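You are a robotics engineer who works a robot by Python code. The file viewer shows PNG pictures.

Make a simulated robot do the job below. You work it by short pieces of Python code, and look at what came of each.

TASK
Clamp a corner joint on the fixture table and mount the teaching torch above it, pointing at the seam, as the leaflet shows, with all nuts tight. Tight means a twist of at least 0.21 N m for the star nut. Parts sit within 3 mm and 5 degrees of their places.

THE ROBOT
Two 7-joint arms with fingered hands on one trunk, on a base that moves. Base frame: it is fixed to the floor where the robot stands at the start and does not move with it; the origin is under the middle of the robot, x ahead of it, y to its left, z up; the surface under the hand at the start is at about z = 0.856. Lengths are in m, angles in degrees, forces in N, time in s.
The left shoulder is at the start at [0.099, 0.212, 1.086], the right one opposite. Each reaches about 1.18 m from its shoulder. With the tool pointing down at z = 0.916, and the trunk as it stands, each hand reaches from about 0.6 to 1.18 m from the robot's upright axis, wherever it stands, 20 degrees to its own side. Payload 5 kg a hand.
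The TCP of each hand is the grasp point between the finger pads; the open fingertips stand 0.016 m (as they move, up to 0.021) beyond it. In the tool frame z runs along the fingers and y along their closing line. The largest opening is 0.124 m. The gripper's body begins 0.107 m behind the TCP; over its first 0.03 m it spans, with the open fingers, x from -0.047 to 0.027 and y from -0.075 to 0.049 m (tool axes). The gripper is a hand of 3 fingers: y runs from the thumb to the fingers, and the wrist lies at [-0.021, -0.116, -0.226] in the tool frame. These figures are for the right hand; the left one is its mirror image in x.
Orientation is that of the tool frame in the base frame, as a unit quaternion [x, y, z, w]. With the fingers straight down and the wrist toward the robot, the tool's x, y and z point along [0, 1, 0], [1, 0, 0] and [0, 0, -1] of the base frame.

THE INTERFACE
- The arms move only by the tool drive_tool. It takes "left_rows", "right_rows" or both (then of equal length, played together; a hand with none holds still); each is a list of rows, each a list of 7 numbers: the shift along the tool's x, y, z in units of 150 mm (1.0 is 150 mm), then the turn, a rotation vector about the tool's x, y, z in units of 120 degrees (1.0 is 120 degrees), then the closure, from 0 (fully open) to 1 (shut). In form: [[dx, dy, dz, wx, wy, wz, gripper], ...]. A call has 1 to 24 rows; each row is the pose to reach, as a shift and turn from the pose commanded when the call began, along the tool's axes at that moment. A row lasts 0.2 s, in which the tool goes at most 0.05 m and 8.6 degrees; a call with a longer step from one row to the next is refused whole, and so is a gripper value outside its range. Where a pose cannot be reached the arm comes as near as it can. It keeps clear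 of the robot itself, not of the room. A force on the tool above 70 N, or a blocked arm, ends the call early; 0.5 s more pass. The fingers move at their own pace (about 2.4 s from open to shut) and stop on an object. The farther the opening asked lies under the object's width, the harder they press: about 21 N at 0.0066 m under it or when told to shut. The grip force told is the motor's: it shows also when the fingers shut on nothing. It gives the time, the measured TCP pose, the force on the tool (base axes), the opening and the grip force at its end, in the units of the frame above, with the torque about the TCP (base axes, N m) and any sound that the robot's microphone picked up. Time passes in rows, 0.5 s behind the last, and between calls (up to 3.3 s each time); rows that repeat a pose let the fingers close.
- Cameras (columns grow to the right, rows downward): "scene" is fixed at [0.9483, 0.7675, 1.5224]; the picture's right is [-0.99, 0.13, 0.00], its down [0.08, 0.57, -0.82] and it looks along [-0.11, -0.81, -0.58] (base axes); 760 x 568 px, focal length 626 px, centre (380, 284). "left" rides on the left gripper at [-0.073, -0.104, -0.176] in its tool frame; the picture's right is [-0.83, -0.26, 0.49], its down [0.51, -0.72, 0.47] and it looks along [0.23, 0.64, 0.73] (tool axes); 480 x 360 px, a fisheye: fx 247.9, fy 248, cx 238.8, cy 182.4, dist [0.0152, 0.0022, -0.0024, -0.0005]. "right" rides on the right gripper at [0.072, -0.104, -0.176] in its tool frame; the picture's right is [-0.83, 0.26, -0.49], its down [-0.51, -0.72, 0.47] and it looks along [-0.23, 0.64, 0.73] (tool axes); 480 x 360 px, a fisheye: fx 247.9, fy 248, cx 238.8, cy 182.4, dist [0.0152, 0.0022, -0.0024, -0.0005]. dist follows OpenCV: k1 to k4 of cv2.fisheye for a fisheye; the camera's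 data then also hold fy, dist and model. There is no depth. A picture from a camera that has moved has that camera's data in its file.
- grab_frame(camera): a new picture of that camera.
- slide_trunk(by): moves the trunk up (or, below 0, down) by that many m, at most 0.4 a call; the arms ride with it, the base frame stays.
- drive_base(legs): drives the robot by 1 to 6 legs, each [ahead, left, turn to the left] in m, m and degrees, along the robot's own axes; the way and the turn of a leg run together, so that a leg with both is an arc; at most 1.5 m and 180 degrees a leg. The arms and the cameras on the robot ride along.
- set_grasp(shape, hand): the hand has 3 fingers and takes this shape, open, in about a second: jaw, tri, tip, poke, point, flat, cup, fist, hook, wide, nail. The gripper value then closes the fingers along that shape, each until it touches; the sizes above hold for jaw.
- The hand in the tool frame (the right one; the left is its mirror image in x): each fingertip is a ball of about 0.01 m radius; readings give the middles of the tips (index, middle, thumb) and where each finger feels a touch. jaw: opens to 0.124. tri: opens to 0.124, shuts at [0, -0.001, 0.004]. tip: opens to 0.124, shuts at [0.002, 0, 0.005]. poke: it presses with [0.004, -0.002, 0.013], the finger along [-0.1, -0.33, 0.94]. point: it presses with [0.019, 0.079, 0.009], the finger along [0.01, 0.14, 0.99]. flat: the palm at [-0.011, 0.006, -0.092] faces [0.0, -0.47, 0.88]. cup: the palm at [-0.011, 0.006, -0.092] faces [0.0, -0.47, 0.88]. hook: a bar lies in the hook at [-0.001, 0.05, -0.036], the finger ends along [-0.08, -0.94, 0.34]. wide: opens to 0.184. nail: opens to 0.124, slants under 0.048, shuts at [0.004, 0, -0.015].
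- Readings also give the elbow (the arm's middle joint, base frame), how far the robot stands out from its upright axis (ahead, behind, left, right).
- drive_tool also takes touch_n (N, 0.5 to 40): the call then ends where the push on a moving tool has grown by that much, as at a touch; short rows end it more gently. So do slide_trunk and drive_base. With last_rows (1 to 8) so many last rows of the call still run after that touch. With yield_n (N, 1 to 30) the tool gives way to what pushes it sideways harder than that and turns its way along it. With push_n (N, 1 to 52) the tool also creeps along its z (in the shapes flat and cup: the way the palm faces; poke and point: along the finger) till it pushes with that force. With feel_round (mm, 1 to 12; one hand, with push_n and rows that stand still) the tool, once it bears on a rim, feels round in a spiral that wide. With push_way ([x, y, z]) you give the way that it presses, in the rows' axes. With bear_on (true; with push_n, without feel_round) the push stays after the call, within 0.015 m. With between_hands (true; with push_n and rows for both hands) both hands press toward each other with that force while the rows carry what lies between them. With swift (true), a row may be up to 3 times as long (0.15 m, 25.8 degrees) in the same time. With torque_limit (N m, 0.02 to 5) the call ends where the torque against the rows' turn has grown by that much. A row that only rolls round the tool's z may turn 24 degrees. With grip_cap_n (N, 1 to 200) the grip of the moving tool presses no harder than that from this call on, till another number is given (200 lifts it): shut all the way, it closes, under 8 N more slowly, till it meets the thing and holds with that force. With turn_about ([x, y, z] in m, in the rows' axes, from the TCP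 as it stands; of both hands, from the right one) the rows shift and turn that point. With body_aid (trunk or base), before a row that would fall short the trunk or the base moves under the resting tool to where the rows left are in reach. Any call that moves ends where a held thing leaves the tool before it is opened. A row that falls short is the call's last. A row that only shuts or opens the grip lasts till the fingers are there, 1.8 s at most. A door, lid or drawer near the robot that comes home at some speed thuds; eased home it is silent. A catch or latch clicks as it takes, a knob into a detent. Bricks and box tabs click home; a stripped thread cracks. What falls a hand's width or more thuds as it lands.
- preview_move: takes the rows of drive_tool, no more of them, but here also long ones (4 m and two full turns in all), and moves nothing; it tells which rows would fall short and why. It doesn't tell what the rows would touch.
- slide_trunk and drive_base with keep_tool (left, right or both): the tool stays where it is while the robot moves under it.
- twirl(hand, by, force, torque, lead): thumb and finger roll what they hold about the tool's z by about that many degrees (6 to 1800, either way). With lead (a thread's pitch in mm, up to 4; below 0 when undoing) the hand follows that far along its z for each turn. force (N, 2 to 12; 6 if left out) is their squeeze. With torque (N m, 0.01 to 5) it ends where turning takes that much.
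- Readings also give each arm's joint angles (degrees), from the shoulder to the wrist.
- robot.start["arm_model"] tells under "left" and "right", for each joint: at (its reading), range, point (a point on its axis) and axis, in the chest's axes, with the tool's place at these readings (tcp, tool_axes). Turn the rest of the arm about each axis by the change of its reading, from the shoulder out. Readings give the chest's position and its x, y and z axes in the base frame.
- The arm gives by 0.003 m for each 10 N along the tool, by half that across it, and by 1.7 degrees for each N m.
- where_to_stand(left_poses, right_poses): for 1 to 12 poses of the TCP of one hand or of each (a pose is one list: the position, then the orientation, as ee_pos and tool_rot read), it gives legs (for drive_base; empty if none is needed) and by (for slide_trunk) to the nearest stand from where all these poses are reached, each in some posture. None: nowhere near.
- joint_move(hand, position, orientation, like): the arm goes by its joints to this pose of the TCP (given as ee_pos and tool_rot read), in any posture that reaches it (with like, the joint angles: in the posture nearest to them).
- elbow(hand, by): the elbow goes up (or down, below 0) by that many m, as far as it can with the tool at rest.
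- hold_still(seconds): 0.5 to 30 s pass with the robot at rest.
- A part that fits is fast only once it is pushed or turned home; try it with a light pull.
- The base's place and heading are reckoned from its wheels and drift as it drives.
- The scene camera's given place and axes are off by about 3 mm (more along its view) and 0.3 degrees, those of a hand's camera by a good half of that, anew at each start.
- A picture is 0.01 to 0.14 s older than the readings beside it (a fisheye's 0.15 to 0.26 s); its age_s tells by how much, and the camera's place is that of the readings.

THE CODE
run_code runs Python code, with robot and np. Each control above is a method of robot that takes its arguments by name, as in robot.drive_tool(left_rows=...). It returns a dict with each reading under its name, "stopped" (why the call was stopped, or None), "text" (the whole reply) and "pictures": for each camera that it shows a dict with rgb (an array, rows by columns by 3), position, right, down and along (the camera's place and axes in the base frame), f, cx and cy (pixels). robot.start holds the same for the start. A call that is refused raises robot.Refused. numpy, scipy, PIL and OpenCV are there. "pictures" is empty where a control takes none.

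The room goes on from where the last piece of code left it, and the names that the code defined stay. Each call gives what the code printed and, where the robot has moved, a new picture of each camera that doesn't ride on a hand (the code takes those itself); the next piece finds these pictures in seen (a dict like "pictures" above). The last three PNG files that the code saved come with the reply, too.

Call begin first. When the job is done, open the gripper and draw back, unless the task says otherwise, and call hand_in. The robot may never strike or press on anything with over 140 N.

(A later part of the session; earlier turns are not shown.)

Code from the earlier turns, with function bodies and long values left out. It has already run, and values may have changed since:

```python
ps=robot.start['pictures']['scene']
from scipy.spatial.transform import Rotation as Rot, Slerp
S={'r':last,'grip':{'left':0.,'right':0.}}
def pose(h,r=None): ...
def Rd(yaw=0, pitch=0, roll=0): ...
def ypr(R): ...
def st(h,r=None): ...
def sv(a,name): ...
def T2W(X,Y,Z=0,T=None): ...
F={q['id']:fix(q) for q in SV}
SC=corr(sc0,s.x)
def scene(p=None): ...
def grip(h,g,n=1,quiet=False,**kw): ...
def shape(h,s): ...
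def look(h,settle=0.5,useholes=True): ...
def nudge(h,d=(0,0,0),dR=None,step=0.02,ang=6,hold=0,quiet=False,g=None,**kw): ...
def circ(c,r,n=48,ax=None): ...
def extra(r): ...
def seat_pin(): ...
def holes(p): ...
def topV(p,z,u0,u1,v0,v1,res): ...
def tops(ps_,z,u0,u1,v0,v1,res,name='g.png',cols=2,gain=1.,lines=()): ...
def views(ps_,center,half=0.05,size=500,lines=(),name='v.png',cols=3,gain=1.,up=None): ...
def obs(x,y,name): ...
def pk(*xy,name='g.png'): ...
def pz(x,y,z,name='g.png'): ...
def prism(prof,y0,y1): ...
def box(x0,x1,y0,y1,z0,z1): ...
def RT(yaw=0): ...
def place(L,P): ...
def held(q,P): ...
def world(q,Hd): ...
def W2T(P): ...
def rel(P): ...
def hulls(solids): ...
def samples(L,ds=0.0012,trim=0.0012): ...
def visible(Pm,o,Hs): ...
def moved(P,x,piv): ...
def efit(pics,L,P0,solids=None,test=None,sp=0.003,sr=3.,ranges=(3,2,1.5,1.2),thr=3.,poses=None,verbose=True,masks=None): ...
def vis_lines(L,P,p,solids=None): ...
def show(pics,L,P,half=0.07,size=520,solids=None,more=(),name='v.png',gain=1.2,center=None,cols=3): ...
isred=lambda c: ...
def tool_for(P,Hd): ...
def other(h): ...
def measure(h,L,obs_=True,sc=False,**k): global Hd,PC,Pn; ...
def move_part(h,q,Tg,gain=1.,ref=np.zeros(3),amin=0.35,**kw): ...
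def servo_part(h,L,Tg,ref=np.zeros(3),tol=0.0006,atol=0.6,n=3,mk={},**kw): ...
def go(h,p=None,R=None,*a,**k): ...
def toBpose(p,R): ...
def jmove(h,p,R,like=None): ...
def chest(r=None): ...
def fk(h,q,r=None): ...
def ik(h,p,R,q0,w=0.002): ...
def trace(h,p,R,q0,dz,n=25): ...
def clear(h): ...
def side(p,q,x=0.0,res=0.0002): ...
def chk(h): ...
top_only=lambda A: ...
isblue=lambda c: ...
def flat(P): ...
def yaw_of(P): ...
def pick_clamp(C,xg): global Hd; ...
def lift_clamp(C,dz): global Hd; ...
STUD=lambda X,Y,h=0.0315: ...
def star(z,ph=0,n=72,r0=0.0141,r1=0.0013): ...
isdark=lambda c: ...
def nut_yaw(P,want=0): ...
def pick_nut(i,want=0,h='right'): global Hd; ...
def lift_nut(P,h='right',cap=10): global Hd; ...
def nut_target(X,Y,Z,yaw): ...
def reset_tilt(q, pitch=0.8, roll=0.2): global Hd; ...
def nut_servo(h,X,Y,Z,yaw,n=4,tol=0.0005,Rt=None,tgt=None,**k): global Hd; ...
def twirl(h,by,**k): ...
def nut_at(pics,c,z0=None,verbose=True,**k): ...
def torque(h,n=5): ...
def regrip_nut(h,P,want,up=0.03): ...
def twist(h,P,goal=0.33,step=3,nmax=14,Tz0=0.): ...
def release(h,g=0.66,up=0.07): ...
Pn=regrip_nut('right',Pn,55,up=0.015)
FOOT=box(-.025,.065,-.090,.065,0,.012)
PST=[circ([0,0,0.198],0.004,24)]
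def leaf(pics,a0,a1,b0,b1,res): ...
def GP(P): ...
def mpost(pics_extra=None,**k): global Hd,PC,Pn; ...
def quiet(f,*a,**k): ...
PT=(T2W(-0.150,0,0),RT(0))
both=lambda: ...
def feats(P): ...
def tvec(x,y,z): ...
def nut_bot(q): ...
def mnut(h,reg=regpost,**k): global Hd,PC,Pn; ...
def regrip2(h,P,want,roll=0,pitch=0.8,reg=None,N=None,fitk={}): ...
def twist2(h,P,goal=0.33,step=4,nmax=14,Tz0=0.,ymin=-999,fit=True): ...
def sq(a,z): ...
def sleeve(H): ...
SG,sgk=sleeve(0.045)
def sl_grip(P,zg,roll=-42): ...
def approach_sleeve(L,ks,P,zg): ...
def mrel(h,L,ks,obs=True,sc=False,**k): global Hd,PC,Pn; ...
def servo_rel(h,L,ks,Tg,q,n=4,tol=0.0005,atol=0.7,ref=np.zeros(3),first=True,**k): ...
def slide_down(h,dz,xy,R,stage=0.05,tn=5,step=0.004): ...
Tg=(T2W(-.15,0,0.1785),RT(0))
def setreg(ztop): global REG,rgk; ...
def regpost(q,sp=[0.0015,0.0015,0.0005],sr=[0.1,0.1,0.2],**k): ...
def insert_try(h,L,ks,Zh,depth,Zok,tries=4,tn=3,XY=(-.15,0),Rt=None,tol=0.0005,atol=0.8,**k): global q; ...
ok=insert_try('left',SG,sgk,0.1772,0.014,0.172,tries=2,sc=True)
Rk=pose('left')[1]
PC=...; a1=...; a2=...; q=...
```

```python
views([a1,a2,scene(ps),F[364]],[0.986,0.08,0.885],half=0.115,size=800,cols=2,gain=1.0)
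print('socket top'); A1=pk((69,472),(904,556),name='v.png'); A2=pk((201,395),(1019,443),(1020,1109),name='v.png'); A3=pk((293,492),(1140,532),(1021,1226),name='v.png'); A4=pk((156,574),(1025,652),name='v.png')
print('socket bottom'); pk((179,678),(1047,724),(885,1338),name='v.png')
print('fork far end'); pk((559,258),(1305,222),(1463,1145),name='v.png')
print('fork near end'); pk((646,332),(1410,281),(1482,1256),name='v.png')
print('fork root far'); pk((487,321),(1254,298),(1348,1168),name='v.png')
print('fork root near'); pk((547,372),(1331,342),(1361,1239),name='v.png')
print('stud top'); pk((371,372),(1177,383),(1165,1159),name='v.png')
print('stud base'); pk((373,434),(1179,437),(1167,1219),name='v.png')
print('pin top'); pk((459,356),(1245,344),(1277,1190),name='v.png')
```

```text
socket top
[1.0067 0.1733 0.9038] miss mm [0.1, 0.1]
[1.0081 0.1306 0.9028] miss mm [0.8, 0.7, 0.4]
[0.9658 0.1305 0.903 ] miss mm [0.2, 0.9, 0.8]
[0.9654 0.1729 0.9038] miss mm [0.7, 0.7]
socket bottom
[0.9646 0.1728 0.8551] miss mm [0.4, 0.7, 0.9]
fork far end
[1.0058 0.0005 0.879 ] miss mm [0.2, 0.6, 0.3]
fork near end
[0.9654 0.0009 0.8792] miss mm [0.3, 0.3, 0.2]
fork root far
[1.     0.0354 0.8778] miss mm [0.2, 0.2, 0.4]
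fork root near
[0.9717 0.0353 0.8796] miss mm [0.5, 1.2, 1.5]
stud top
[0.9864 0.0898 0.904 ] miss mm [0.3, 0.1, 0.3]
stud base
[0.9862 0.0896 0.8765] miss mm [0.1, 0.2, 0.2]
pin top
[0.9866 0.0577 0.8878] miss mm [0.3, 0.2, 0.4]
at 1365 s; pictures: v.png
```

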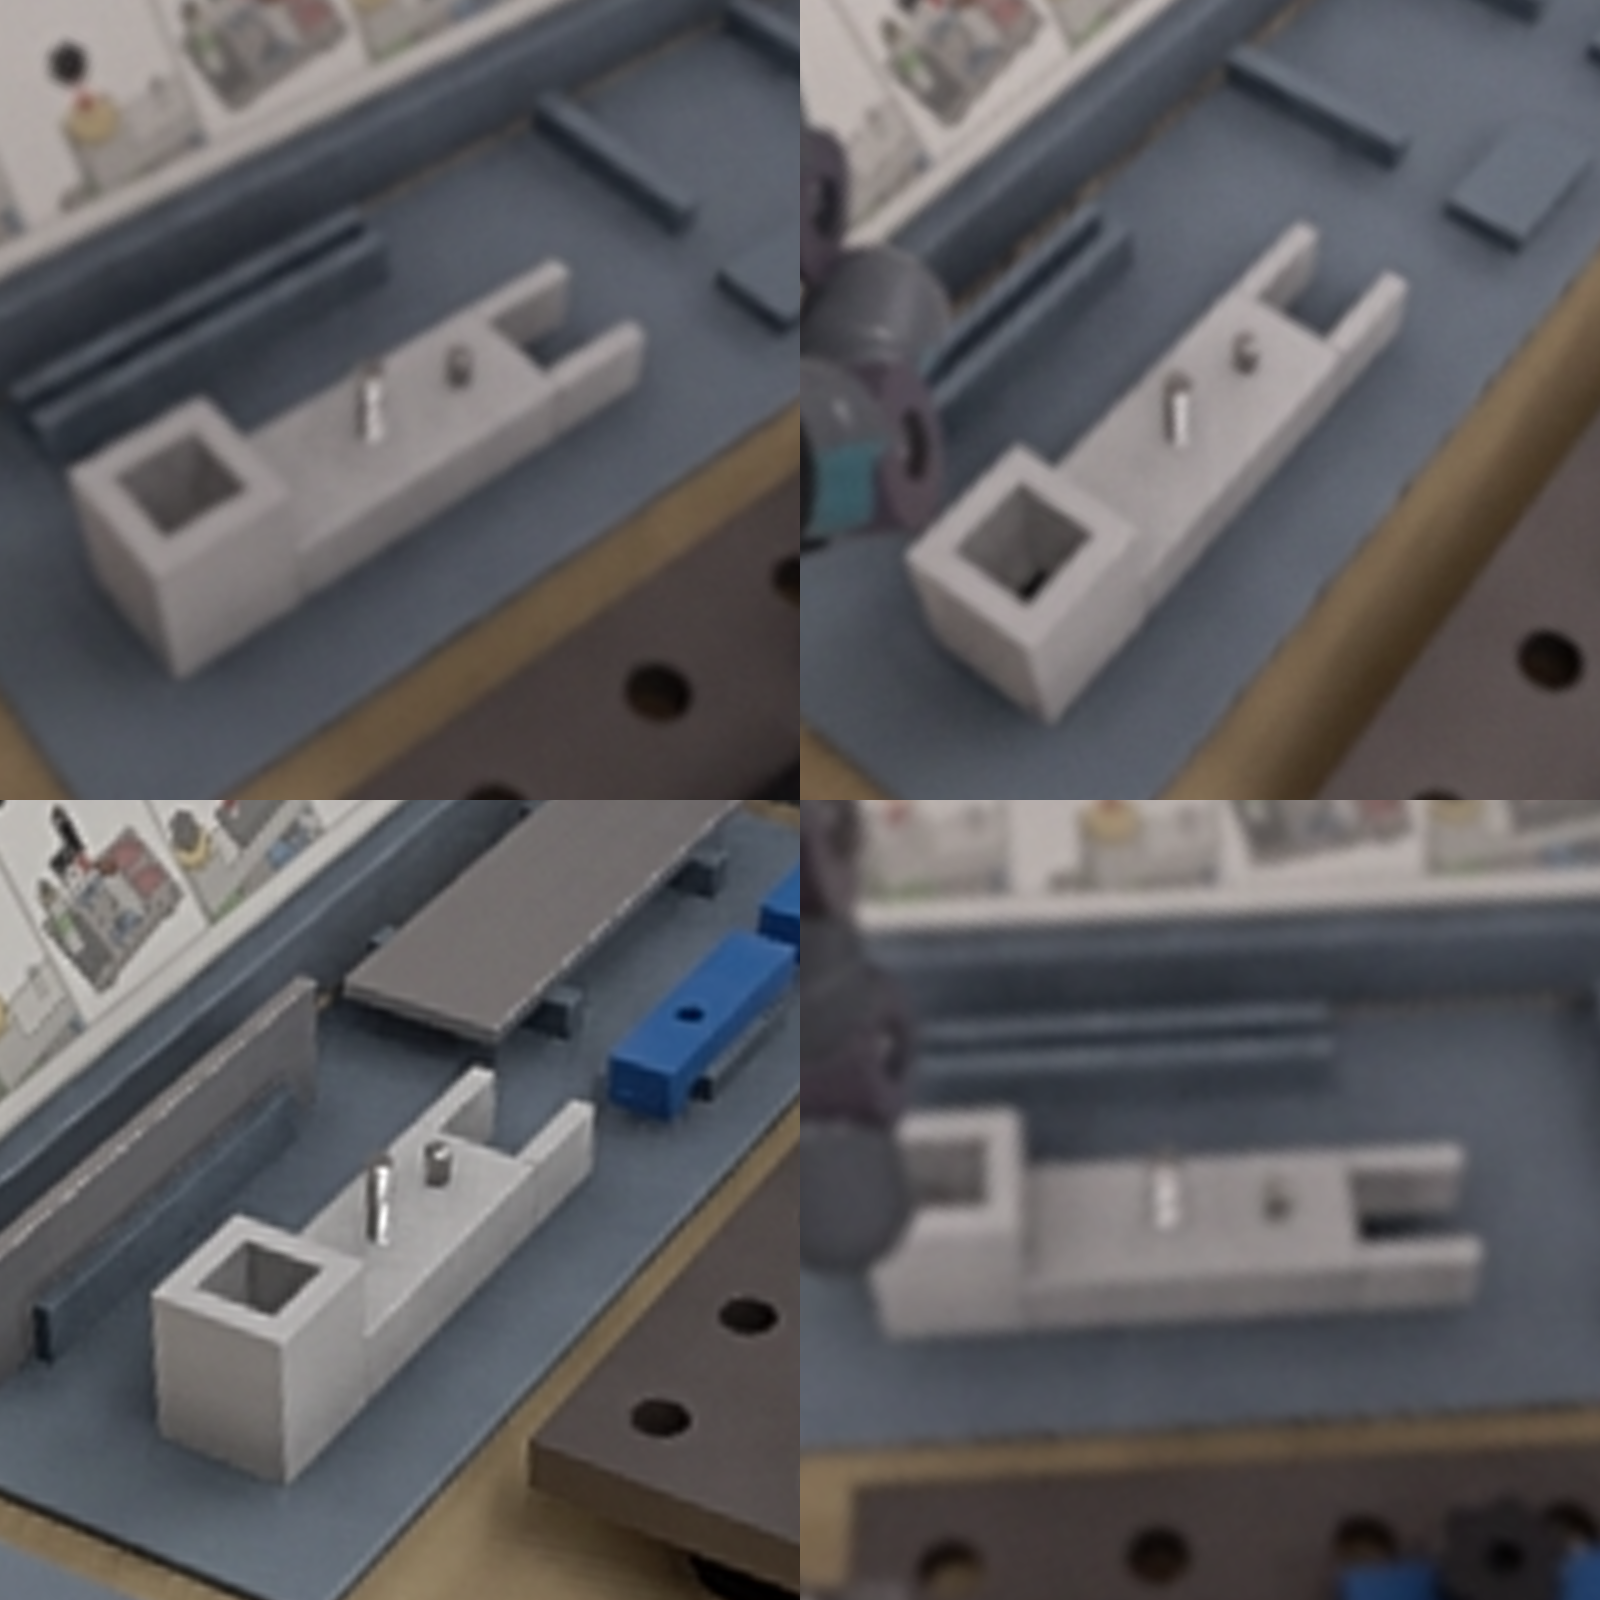

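```python
print('near rail top front edge'); pk((380,247),(1133,233),(1334,1048),name='v.png')
SOCK=box(-.021,.021,-.021,.021,0,.050); BEAM=box(.021,.117,-.021,.021,0,.024); PR1=box(.117,.151,.014,.021,0,.024); PR2=box(.117,.151,-.021,-.014,0,.024)
def poly(pts): return np.array(pts,float)
def outl(z): return poly([[.021,-.021,z],[.151,-.021,z],[.151,-.014,z],[.117,-.014,z],[.117,.014,z],[.151,.014,z],[.151,.021,z],[.021,.021,z]])
ARM=[sq(.021,.05)[0],sq(.0125,.05)[0],outl(.024),outl(0),poly([[.021,-.021,0],[-.021,-.021,0],[-.021,.021,0],[.021,.021,0]]),poly([[.021,-.021,.024],[.021,.021,.024]])]
ARM+=[poly([[x,y,z0],[x,y,z1]]) for x,y,z0,z1 in [(-.021,-.021,0,.05),(-.021,.021,0,.05),(.021,-.021,.024,.05),(.021,.021,.024,.05),(.151,-.021,0,.024),(.151,-.014,0,.024),(.151,.021,0,.024),(.151,.014,0,.024)]]
ark=[SOCK,BEAM,PR1,PR2]
AST=[circ([.062,0,.0505],.004,24),circ([.062,0,.024],.004,24),circ([.094,0,.0345],.004,24),circ([.094,0,.024],.004,24)]
pics=[a1,a2,scene(ps),F[364]]
PA=efit(pics,ARM,(np.array([0.9865,0.152,0.8538]),Rot.from_euler('z',-90,degrees=True)),solids=ark,sr=[0.2,0.2,2],sp=0.002); print(PA[0],yaw_of(PA))
show(pics,ARM+AST,PA,solids=ark,half=0.105,size=750,cols=2,gain=1.1)
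def segdist(h,qq,C=T2W(-.15,0,0),ztop=1.102):
    pts=fk(h,qq)[2]; e,w=pts[3],pts[5]; t=np.linspace(0,1,11)[:,None]; P=e+(w-e)*t
    rad=np.array([.09,.07,.06,.07,.09,.095,.095,.08,.06,.06,.065])
    d=np.sqrt(((P[:,:2]-C[:2])**2).sum(1)+np.maximum(P[:,2]-ztop,0)**2)-rad-0.017
    return d.min().round(3),(P[:,2]-rad)[P[:,0]+0.7*rad>0.6].min().round(3),e.round(2),w.round(2)
q0=np.array(S['r']['right_joint angles'],float)
for p in ([0.9,0.0,1.07],[0.9865,0.10,1.0],[0.9865,0.10,0.875],[0.9865,0.10,1.13],[0.765,0.097,1.13],[0.765,0.097,1.05]):
    q0,e=ik('right',np.array(p),Rd(0,0.5),q0); print(p,q0.round(0),round(e,4),segdist('right',q0))
```

```text
near rail top front edge
[1.0525 0.0344 0.8704] miss mm [2.1, 1.8, 1.6]
efit n [823, 815, 803, 771] shift mm [0.  0.2 0. ] rot [ 0.1 -0.3  0.3] sd [0.08 0.08 0.14] [0.07 0.1  0.05]
[0.9863 0.1522 0.8539] 0.28635139216427774
[0.9, 0.0, 1.07] [148.  24. -97.  83.  77. -75.  61.] 0.0 (np.float64(0.174), np.float64(1.176), array([ 0.52, -0.38,  1.25]), array([ 0.78, -0.02,  1.29]))
[0.9865, 0.1, 1.0] [141.   8. -99.  60.  75. -69.  56.] 0.0 (np.float64(0.092), np.float64(1.111), array([ 0.57, -0.24,  1.2 ]), array([0.87, 0.08, 1.22]))
[0.9865, 0.1, 0.875] [ 134.    9. -102.   64.   69.  -63.   63.] 0.0 (np.float64(0.042), np.float64(1.021), array([ 0.58, -0.25,  1.14]), array([0.87, 0.08, 1.1 ]))
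[0.9865, 0.1, 1.13] [147.   4. -94.  50.  80. -76.  47.] 0.0 (np.float64(0.17), np.float64(1.163), array([ 0.55, -0.21,  1.25]), array([0.87, 0.08, 1.35]))
[0.765, 0.097, 1.13] [154.  20. -92.  95.  81. -86.  76.] 0.0 (np.float64(0.206), np.float64(1.231), array([ 0.51, -0.34,  1.3 ]), array([0.65, 0.08, 1.35]))
[0.765, 0.097, 1.05] [150.  21. -95. 100.  75. -82.  81.] 0.0 (np.float64(0.139), np.float64(1.175), array([ 0.52, -0.35,  1.26]), array([0.65, 0.08, 1.27]))
at 1365 s; pictures: v.png
```

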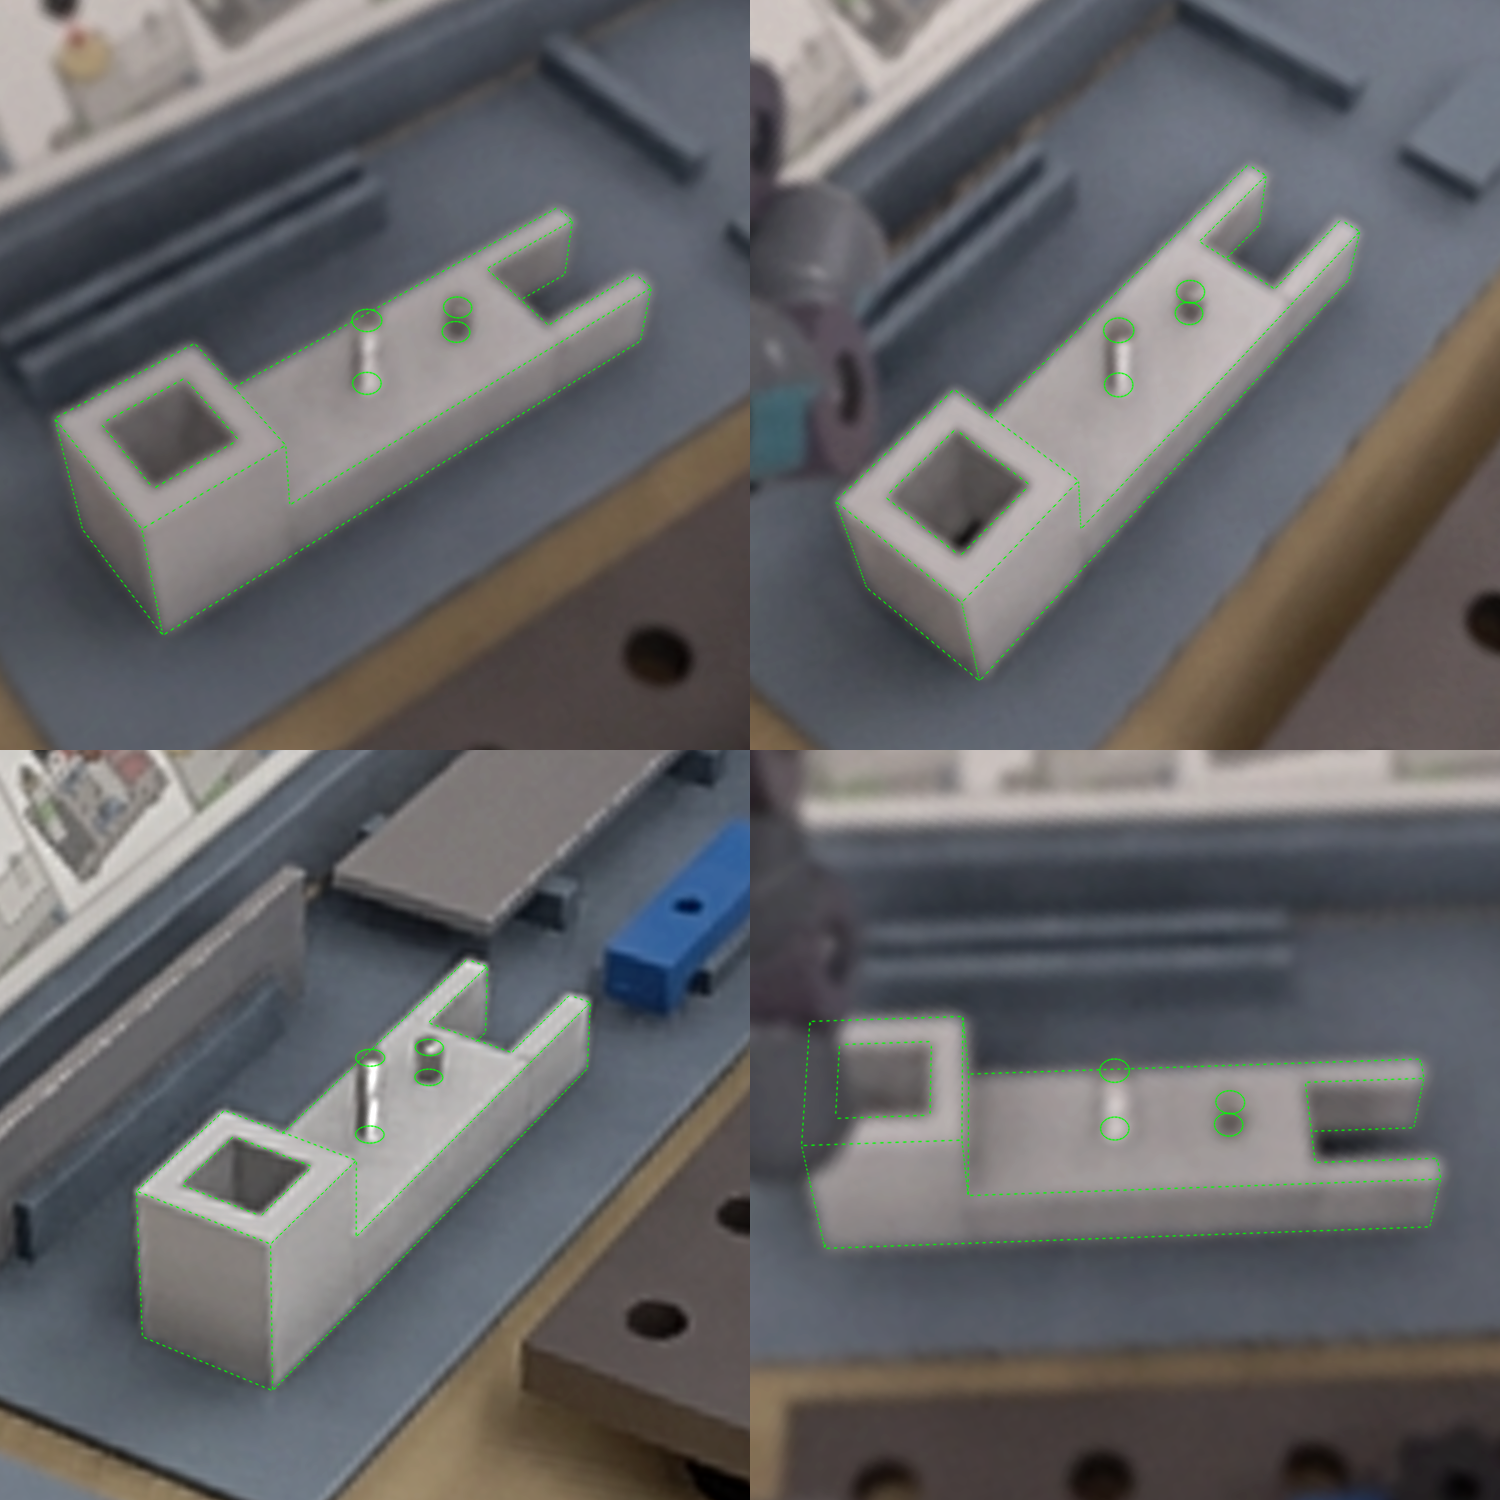

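```python
go('left',[0.88,0.36,1.08],Rd(-25,10),step=0.03,quiet=True)
go('left',[0.70,0.36,1.05],Rd(-22,30),step=0.03); clear('left')
go('right',[0.80,-0.06,1.08],Rd(10,5),step=0.03,quiet=True)
shape('right','tri')
def arm_grip(P):
    Rg=Rd(yaw_of(P),0.5,5); g=P[0]+P[1].apply([0.049,0,0]); g[2]=0.8765; return g,Rg
g,Rg=arm_grip(PA)
go('right',[0.97,0.0,1.04],Rg,g=0.55,step=0.03,quiet=True)
go('right',g+[0,0,0.075],Rg,step=0.02,touch_n=5); print(segdist('right',S['r']['right_joint angles']))
q=look('right'); ka=dict(solids=ark,sr=[0.2,0.2,2],sp=[0.002,0.002,0.0003]); P=efit([q],ARM,PA,**ka); print(P[0],yaw_of(P))
ql=look('left',0); sv(ql['rgb'],'l.png'); sv(q['rgb'],'r.png')
```

```text
left t 1368.8 p [0.6931 0.3643 1.053 ] ypr [-22.1  30.3   0.4] F [0.2 0.6 0.6] T [-0.01  0.03  0.01] w 0.0 gf 0.0 elb [0.13 0.69 1.09] q [88.9, 90.2, -37.3, 125.6, 76.7, -37.7, 23.6]  
!! off by 0.0086 []
left t 1368.8 p [0.6931 0.3643 1.053 ] ypr [-22.1  30.3   0.4] F [0.2 0.6 0.6] T [-0.01  0.03  0.01] w 0.0 gf 0.0 elb [0.13 0.69 1.09] q [88.9, 90.2, -37.3, 125.6, 76.7, -37.7, 23.6]  
    left elbow [0.13 0.69 1.09] wrist [0.5  0.46 1.19] lowest over bench None
right t 1380.7 p [0.9873 0.0998 0.9516] ypr [0.2 0.5 4.8] F [-1.2  0.2  1.2] T [0. 0. 0.] w 0.0564 gf 0.0 elb [ 0.57 -0.26  1.17] q [137.5, 10.8, -98.3, 63.9, 73.4, -64.1, 60.7]  
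(np.float64(0.07), np.float64(1.076), array([ 0.57, -0.27,  1.17]), array([0.87, 0.06, 1.17]))
look right 467 holes 0 est tcp [0.9869 0.1009 0.9507] [0.03 0.48 4.87] read [0.9875 0.0997 0.9517]
efit n [548] shift mm [ 0.7 -1.2  0.4] rot [ 0.2  0.1 -0. ] sd [0.1  0.09 0.24] [0.15 0.12 0.08]
[0.987  0.1511 0.8545] 0.2603318192768569
look left 468 holes 2 est tcp [0.6945 0.3639 1.0516] [-22.12  30.    -0.1 ] read [0.6943 0.3643 1.0513]
at 1381 s; pictures: scene, l.png, r.png
```

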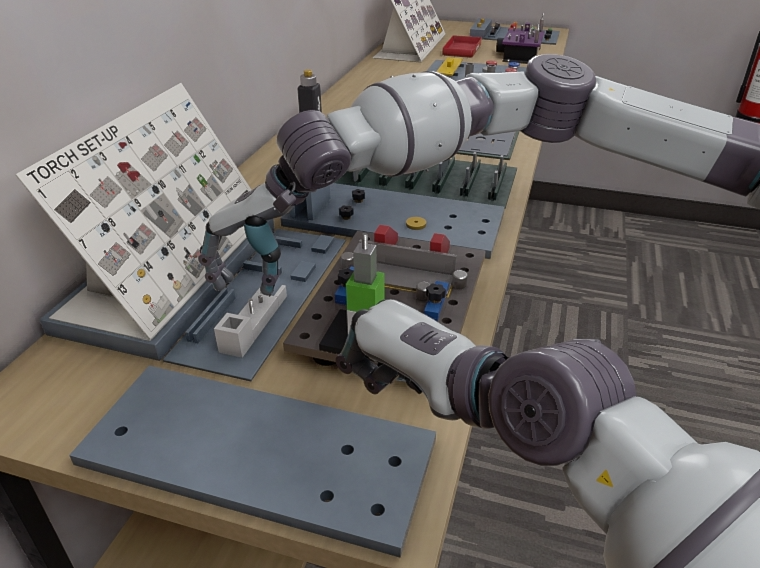

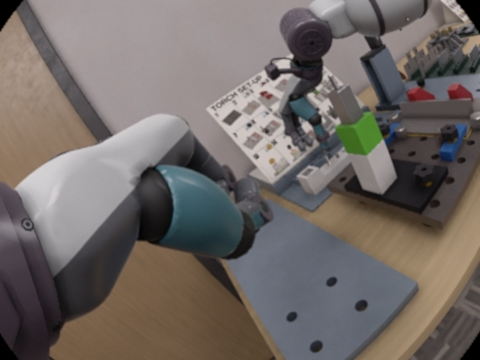

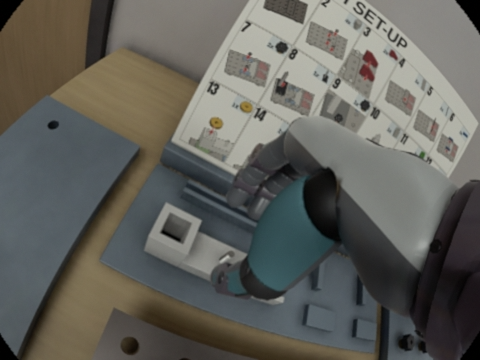

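```python
for dz in (0.03,0.0,0.0):
    P=efit([q,scene()],ARM,PA,verbose=False,**ka); g,Rg=arm_grip(P); e=g+[0,0,dz]-q['ep']; print(P[0],round(yaw_of(P),2),'e',e)
    if np.abs(e).max()<0.001: break
    r=nudge('right',np.where(abs(e)<0.003,0.8*e,e),dR=Rg*q['eR'].inv(),step=0.004,touch_n=3.5,quiet=True)
    print(segdist('right',S['r']['right_joint angles']))
    q=look('right')
    if r['stopped']: break
st('right')
P=efit([q,scene()],ARM,PA,verbose=False,**ka); print('err',arm_grip(P)[0]-q['ep'])
show([q,scene(),look('left',0)],ARM,P,solids=ark,half=0.11,size=600)
```

```text
[0.9875 0.1509 0.853 ] 0.13 e [ 0.0007  0.001  -0.0442]
(np.float64(0.057), np.float64(1.04), array([ 0.57, -0.27,  1.14]), array([0.87, 0.06, 1.13]))
look right 469 holes 0 est tcp [0.9873 0.1039 0.9074] [0.63 0.53 4.91] read [0.9871 0.1037 0.9072]
[0.9871 0.1526 0.8541] 0.38 e [ 0.0001 -0.0003 -0.0309]
(np.float64(0.055), np.float64(1.017), array([ 0.58, -0.27,  1.13]), array([0.87, 0.06, 1.1 ]))
look right 470 holes 0 est tcp [0.9873 0.1037 0.8768] [0.24 0.36 5.19] read [0.9868 0.1034 0.8774]
[0.9872 0.1521 0.8541] 0.27 e [ 0.0002 -0.0005 -0.0003]
right t 1387.2 p [0.9868 0.1034 0.8774] ypr [0.3 0.3 5.1] F [ 0.  -0.5  0.3] T [-0.02  0.    0.01] w 0.0564 gf 0.2 elb [ 0.57 -0.27  1.13] q [132.3, 11.1, -99.5, 64.7, 68.8, -60.5, 63.5]  
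err [ 0.0002 -0.0005 -0.0003]
look left 471 holes 2 est tcp [0.6946 0.3639 1.0516] [-22.12  30.    -0.1 ] read [0.6944 0.3643 1.0512]
at 1387 s; pictures: scene, v.png
```

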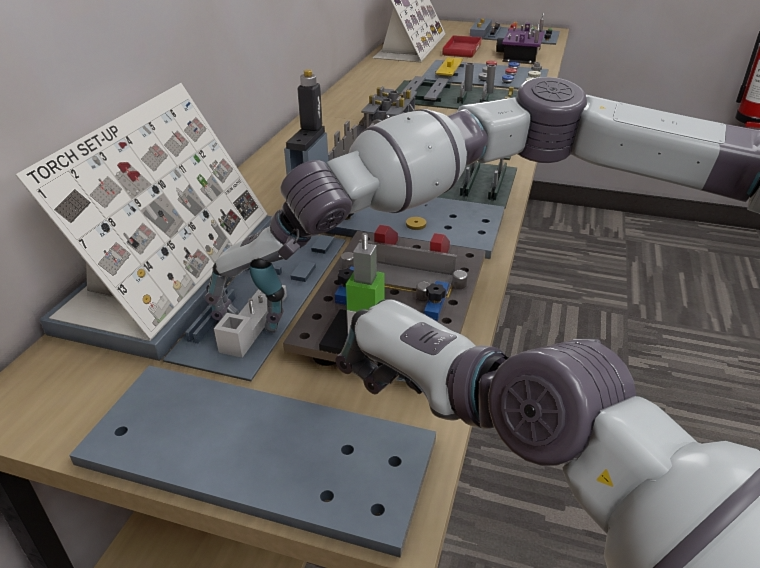

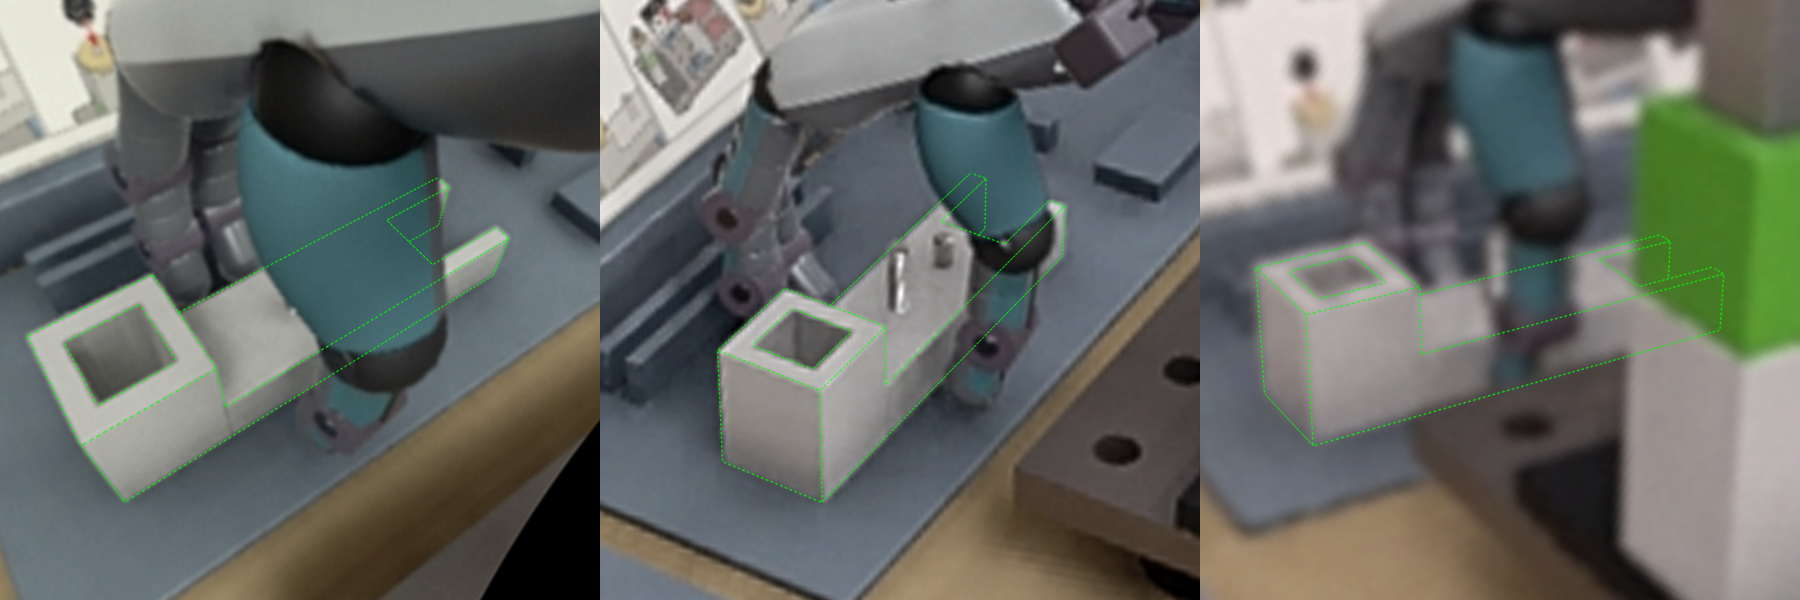

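```python
T0,F0=torque('right',3)
grip('right',0.63,2,quiet=True,grip_cap_n=18); grip('right',1.0,4,grip_cap_n=18)
kb=dict(solids=ark,sr=2,sp=0.002)
q=look('right'); P=efit([q,scene()],ARM,P,**kb); rel(P); Hd=held(q,P)
nudge('right',[0,0,0.016],step=0.002,quiet=True,hold=2); chk('right')
q=look('right'); P=efit([q,scene()],ARM,world(q,Hd),**kb); rel(P); Hd=held(q,P); print(Hd[0],Hd[1].as_euler('xyz',degrees=True))
T1,F1=torque('right',3); print(T1-T0,F1-F0)
show([q,scene()],ARM,P,solids=ark,half=0.11,size=600)
```

```text
right t 1391.7 p [0.9885 0.1028 0.8767] ypr [0.4 0.4 5.1] F [ 0.8 -1.   0.2] T [-0.01 -0.03 -0.02] w 0.0366 gf 17.9 elb [ 0.57 -0.27  1.13] q [132.3, 11.1, -99.5, 64.8, 68.8, -60.4, 63.5]  
   tips [[0.013, 0.0285, 0.0046], [-0.0125, 0.028, 0.0047], [-0.0003, -0.0283, 0.0031]] ['right_touch: [[0.012, 0.0209, 0.0049], [-0.0119, 0.0209, 0.0046], [-0.0001, -0.021, 0.0036]]']
look right 472 holes 0 est tcp [0.9883 0.1033 0.8765] [0.33 0.44 5.17] read [0.9885 0.1028 0.8767]
efit n [563, 722] shift mm [-0.2 -0.3 -0.1] rot [-0.1  0.1  0.2] sd [0.07 0.06 0.12] [0.08 0.12 0.05]
   in table frame mm [-153.4  221.6  -50. ] xyz deg [ 0.08 -0.11  0.02]
   w 0.0362 [[0.0123, 0.0212, 0.0048], [-0.0129, 0.0219, 0.0052], [-0.0001, -0.0208, 0.0024]]
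look right 473 holes 0 est tcp [0.988  0.1021 0.8929] [0.28 0.35 5.22] read [0.9877 0.1021 0.8932]
efit n [574, 727] shift mm [ 0.2 -0.1 -1.3] rot [-0.2  0.4 -0.3] sd [0.07 0.06 0.12] [0.09 0.12 0.05]
   in table frame mm [-152.   221.7  -35.1] xyz deg [-0.4  -0.3  -0.36]
[ 0.046  -0.0009  0.0283] [ 179.2721    5.5232 -179.7894]
[-0.0081  0.0256 -0.0267] [-0.4452 -0.3882 -4.4   ]
at 1396 s; pictures: scene, v.png
```

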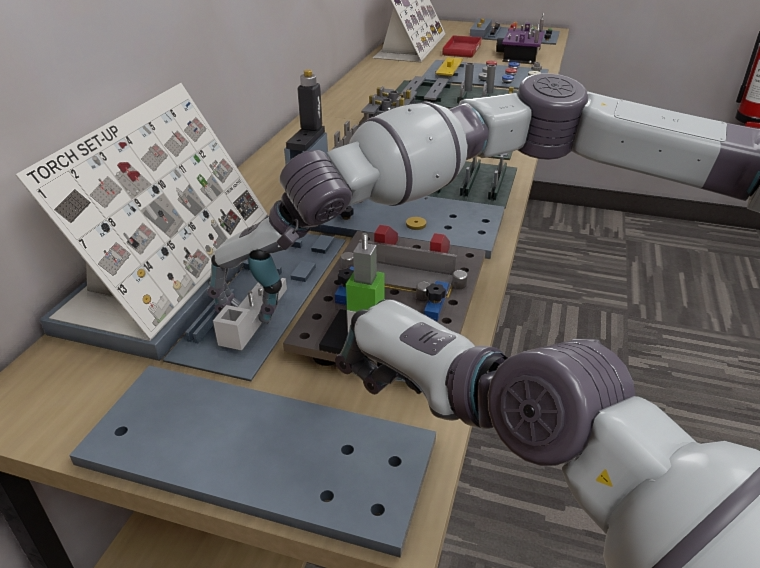

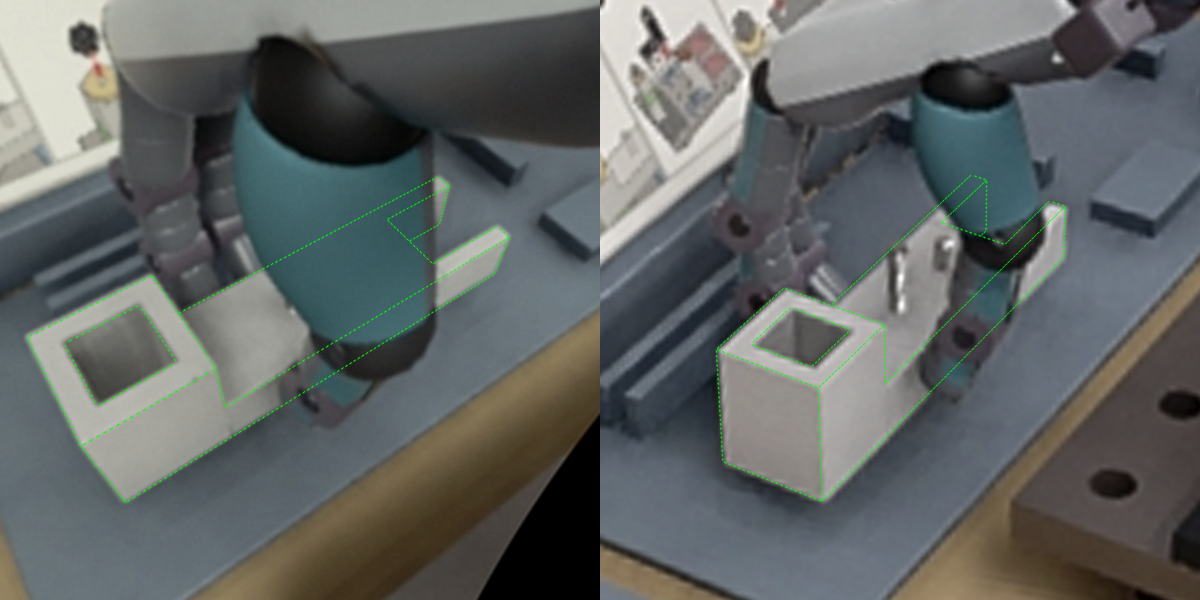

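```python
nudge('right',[-0.02,0,0.10],step=0.015,quiet=True); nudge('right',[-0.05,0,0.15],step=0.02,quiet=True); chk('right')
Tg=(T2W(-.15,0,0.212),RT(0)); p,R=tool_for(Tg,Hd); print(p,ypr(R))
go('right',p,R,step=0.018); chk('right')
go('left',[0.72,0.33,1.06],Rd(-35,32),step=0.015,touch_n=5,quiet=True)
q=mrel('right',ARM,ark,sc=True,ranges=(4,3,2,1.5,1.2))
show(PC,ARM,Pn,solids=ark,half=0.12,size=600,more=[place(REG+PST,PT)],center=T2W(-.11,0,0.2))
```

```text
w 0.0358 [[0.0131, 0.0208, 0.0049], [-0.0117, 0.0199, 0.0047], [0.0011, -0.0208, 0.0029]]
[0.7665 0.0983 1.1397] [0.6382 0.7482 5.5205]
right t 1402.6 p [0.7668 0.0968 1.1417] ypr [0.5 0.8 5.7] F [-0.2  0.9 -4.5] T [0.02 0.03 0.01] w 0.0356 gf 18.3 elb [ 0.51 -0.36  1.29] q [153.4, 22.6, -89.8, 96.5, 80.9, -82.4, 76.9]  
    ['right_touch: [[0.0121, 0.0218, 0.0049], [-0.0125, 0.0214, 0.0054], [0.0001, -0.0209, 0.0029]]']
   w 0.0356 [[0.0121, 0.0218, 0.0049], [-0.0125, 0.0214, 0.0054], [0.0001, -0.0209, 0.0029]]
look right 474 holes 1 est tcp [0.7661 0.0972 1.1415] [0.61 0.8  5.71] read [0.7668 0.0965 1.1419]
look left 475 holes 4 est tcp [0.7216 0.3293 1.0593] [-34.86  32.16  -0.12] read [0.7226 0.3296 1.0594]
efit n [574, 531, 741] shift mm [-0.9  0.4  0.9] rot [1.3 0.2 0.3] sd [0.05 0.05 0.06] [0.05 0.1  0.04]
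   in table frame mm [-151.2   -1.4  216. ] xyz deg [0.19 1.32 0.38]
at 1405 s; pictures: scene, v.png
```

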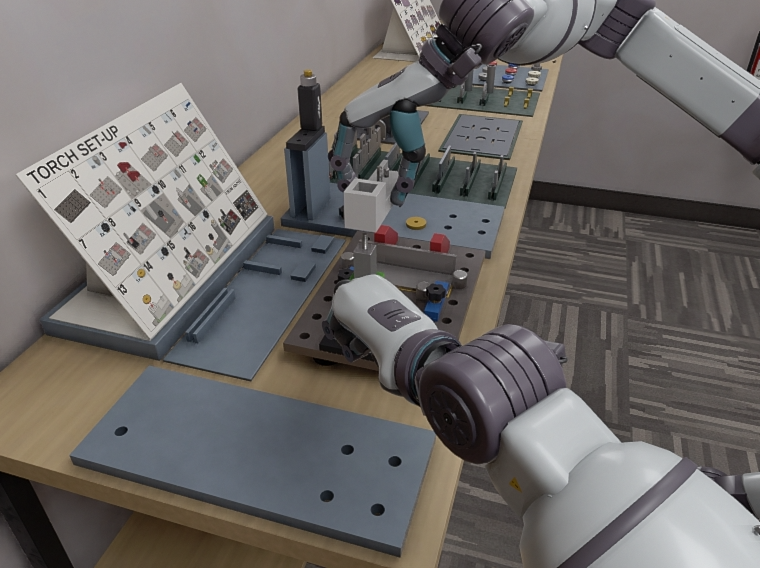

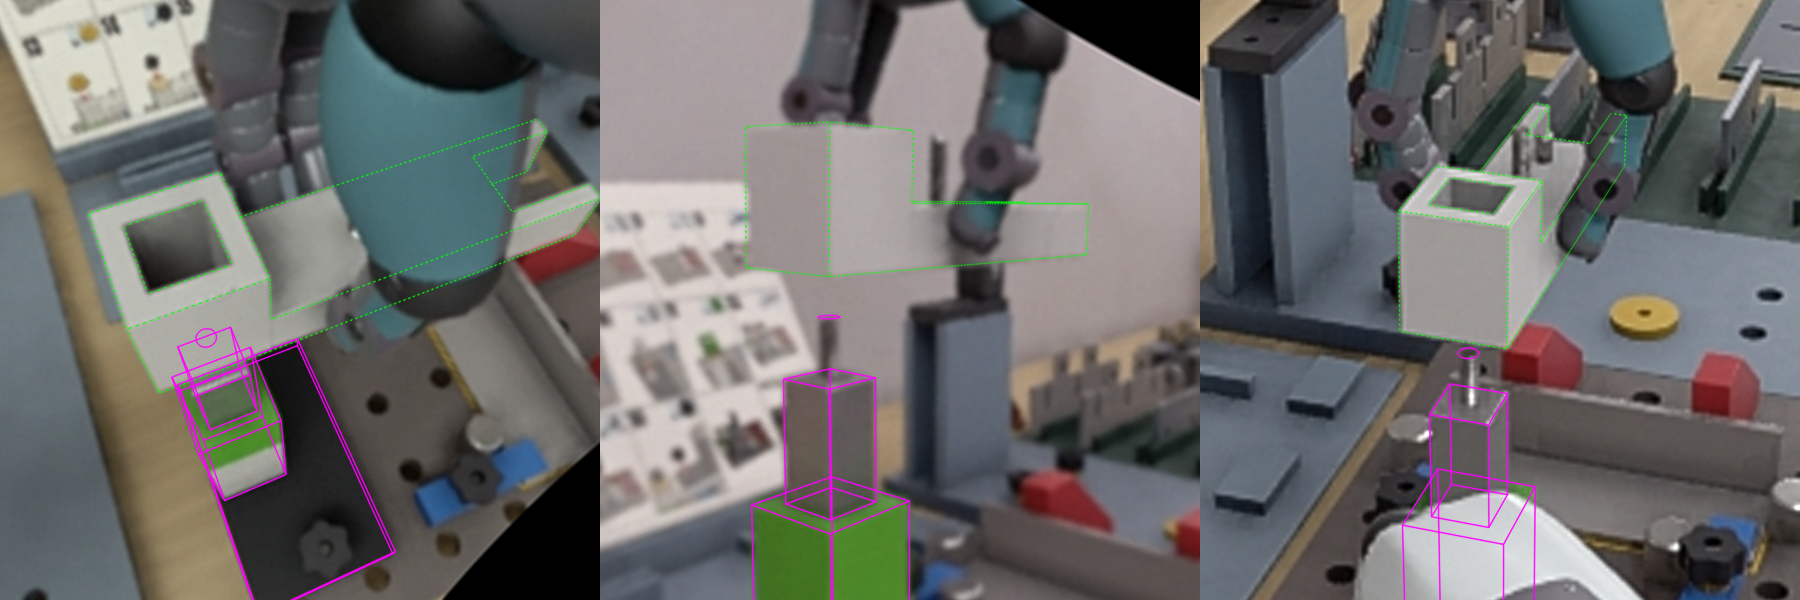

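```python
go('left',[0.70,0.345,1.03],Rd(-32,34),step=0.015,touch_n=5,quiet=True)
sreg=regpost(scene()); print(sreg['position']-SC['position'])
def scn():
    o=dict(sreg); o['rgb']=scene()['rgb']; return o
def mrel(h,L,ks,obs=True,sc=False,**k):
    global Hd,Pn,PC
    q=regpost(look(h)); PC=[q]+([regpost(look(other(h),0))] if obs else [])+([scn()] if sc else [])
    Pn=efit(PC,L,world(q,Hd),**{**dict(solids=ks,sr=1.5,sp=0.002),**k}); rel(Pn); Hd=held(q,Pn); return q
q=mrel('right',ARM,ark,sc=True)
q,e=servo_rel('right',ARM,ark,(T2W(-.15,0,0.1785),RT(0)),q,n=3,tol=0.0006,sc=True)
show(PC,ARM,Pn,solids=ark,half=0.09,size=600,more=[place(REG+PST,PT)],center=T2W(-.13,0,0.17))
```

```text
[-0.001  -0.001   0.0011]
look right 476 holes 1 est tcp [0.766  0.0972 1.1416] [0.61 0.8  5.71] read [0.7668 0.0964 1.142 ]
look left 477 holes 2 est tcp [0.7024 0.3413 1.0316] [-32.12  33.56   0.17] read [0.7022 0.3408 1.0315]
efit n [572, 646, 738] shift mm [-0.2  0.   0.2] rot [0.2 0.1 0. ] sd [0.05 0.05 0.06] [0.05 0.1  0.04]
   in table frame mm [-151.2   -1.5  216.2] xyz deg [0.1  1.53 0.39]
   err [  1.2   1.5 -37.7] 1.58
look right 478 holes 1 est tcp [0.7684 0.0969 1.1059] [0.18 0.61 4.09] read [0.7677 0.0968 1.1067]
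look left 479 holes 3 est tcp [0.7013 0.3415 1.0313] [-32.2   33.49   0.23] read [0.7022 0.3407 1.0315]
efit n [535, 584, 722] shift mm [-0.4  0.2 -0.5] rot [-0.2  0.1 -0.4] sd [0.05 0.05 0.06] [0.05 0.15 0.04]
   in table frame mm [-149.8    2.3  177.9] xyz deg [-0.38 -0.15 -0.66]
   err [-0.2 -2.3  0.6] 0.78
look right 480 holes 1 est tcp [0.7668 0.0964 1.1055] [0.67 0.63 4.19] read [0.7669 0.0964 1.1052]
look left 481 holes 3 est tcp [0.7012 0.3418 1.0313] [-32.16  33.47   0.18] read [0.7021 0.3408 1.0315]
efit n [570, 584, 718] shift mm [0.1 0.  0.6] rot [ 0.1  0.  -0.2] sd [0.05 0.05 0.06] [0.05 0.11 0.04]
   in table frame mm [-149.4    0.3  178.3] xyz deg [-0.34 -0.14 -0.34]
   err [-0.6 -0.3  0.2] 0.5
look right 482 holes 1 est tcp [0.7673 0.0975 1.1053] [1.18 1.1  4.35] read [0.7678 0.0973 1.1054]
look left 483 holes 3 est tcp [0.7011 0.3417 1.0315] [-32.17  33.48   0.23] read [0.7021 0.3408 1.0316]
efit n [568, 555, 728] shift mm [ 0.2 -0.2 -0.3] rot [0.  0.  0.4] sd [0.05 0.05 0.06] [0.05 0.11 0.04]
   in table frame mm [-150.4   -0.   177.9] xyz deg [0.09 0.06 0.53]
   err [0.4 0.  0.6] 0.54
at 1414 s; pictures: scene, v.png
```

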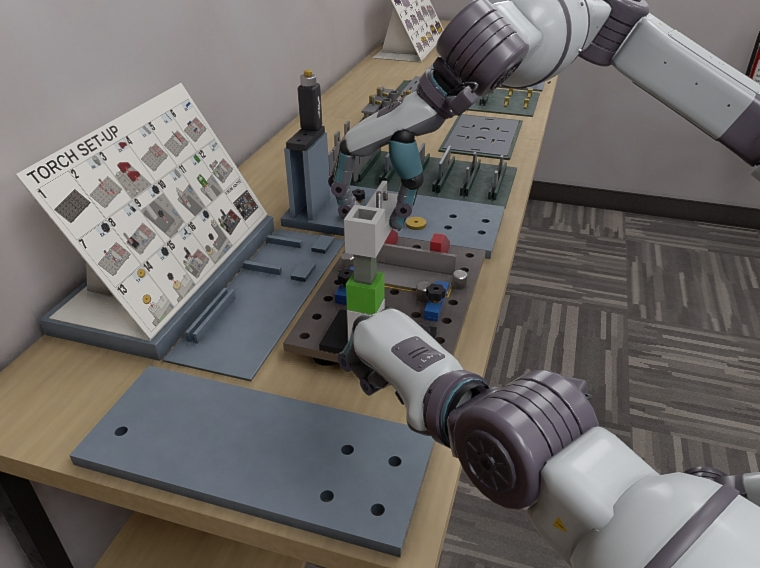

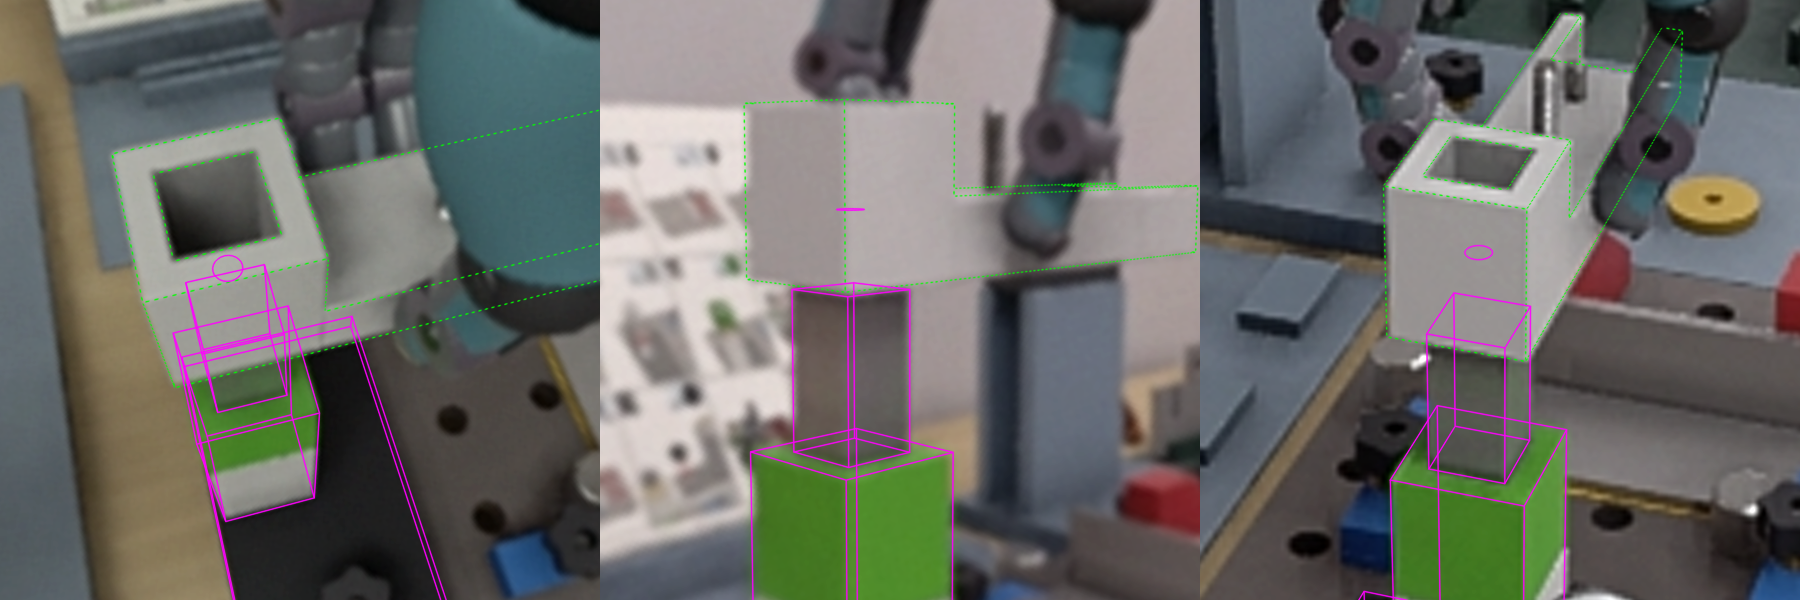

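```python
r=nudge('right',[0,0,-0.010],step=0.0008,touch_n=2.8)
q=mrel('right',ARM,ark,sc=True); T1,F1=torque('right',2); print(T1-T0,F1-F0)
```

```text
right t 1415.8 p [0.7672 0.0973 1.0999] ypr [1.2 1.  4.4] F [ 1.3 -0.2 -3.6] T [ 0.03  0.01 -0.05] w 0.0354 gf 18.4 elb [ 0.51 -0.36  1.28] q [151.9, 22.9, -92.3, 99.1, 78.4, -80.7, 78.6] STOP: stopped in row 9 (right hand): the force on the tool changed by as much as was asked; the commanded pose now lies on the row's line, as far along as the tool got
    ['right_touch: [[0.0132, 0.0203, 0.005], [-0.0117, 0.0214, 0.0041], [0.0014, -0.0207, 0.005]]']
look right 484 holes 1 est tcp [0.7669 0.0977 1.1005] [1.15 1.1  4.44] read [0.7672 0.0973 1.1   ]
look left 485 holes 3 est tcp [0.7012 0.3417 1.0314] [-32.18  33.47   0.22] read [0.7021 0.3408 1.0316]
efit n [554, 579, 723] shift mm [-0.3 -0.1  0.3] rot [1.9 0.5 0.2] sd [0.05 0.05 0.06] [0.05 0.11 0.04]
   in table frame mm [-150.5   -1.   175.9] xyz deg [-0.38  2.01  0.61]
[ 0.0242 -0.0127 -0.0483] [ 1.227  -0.7932 -3.8167]
at 1417 s; pictures: scene
```

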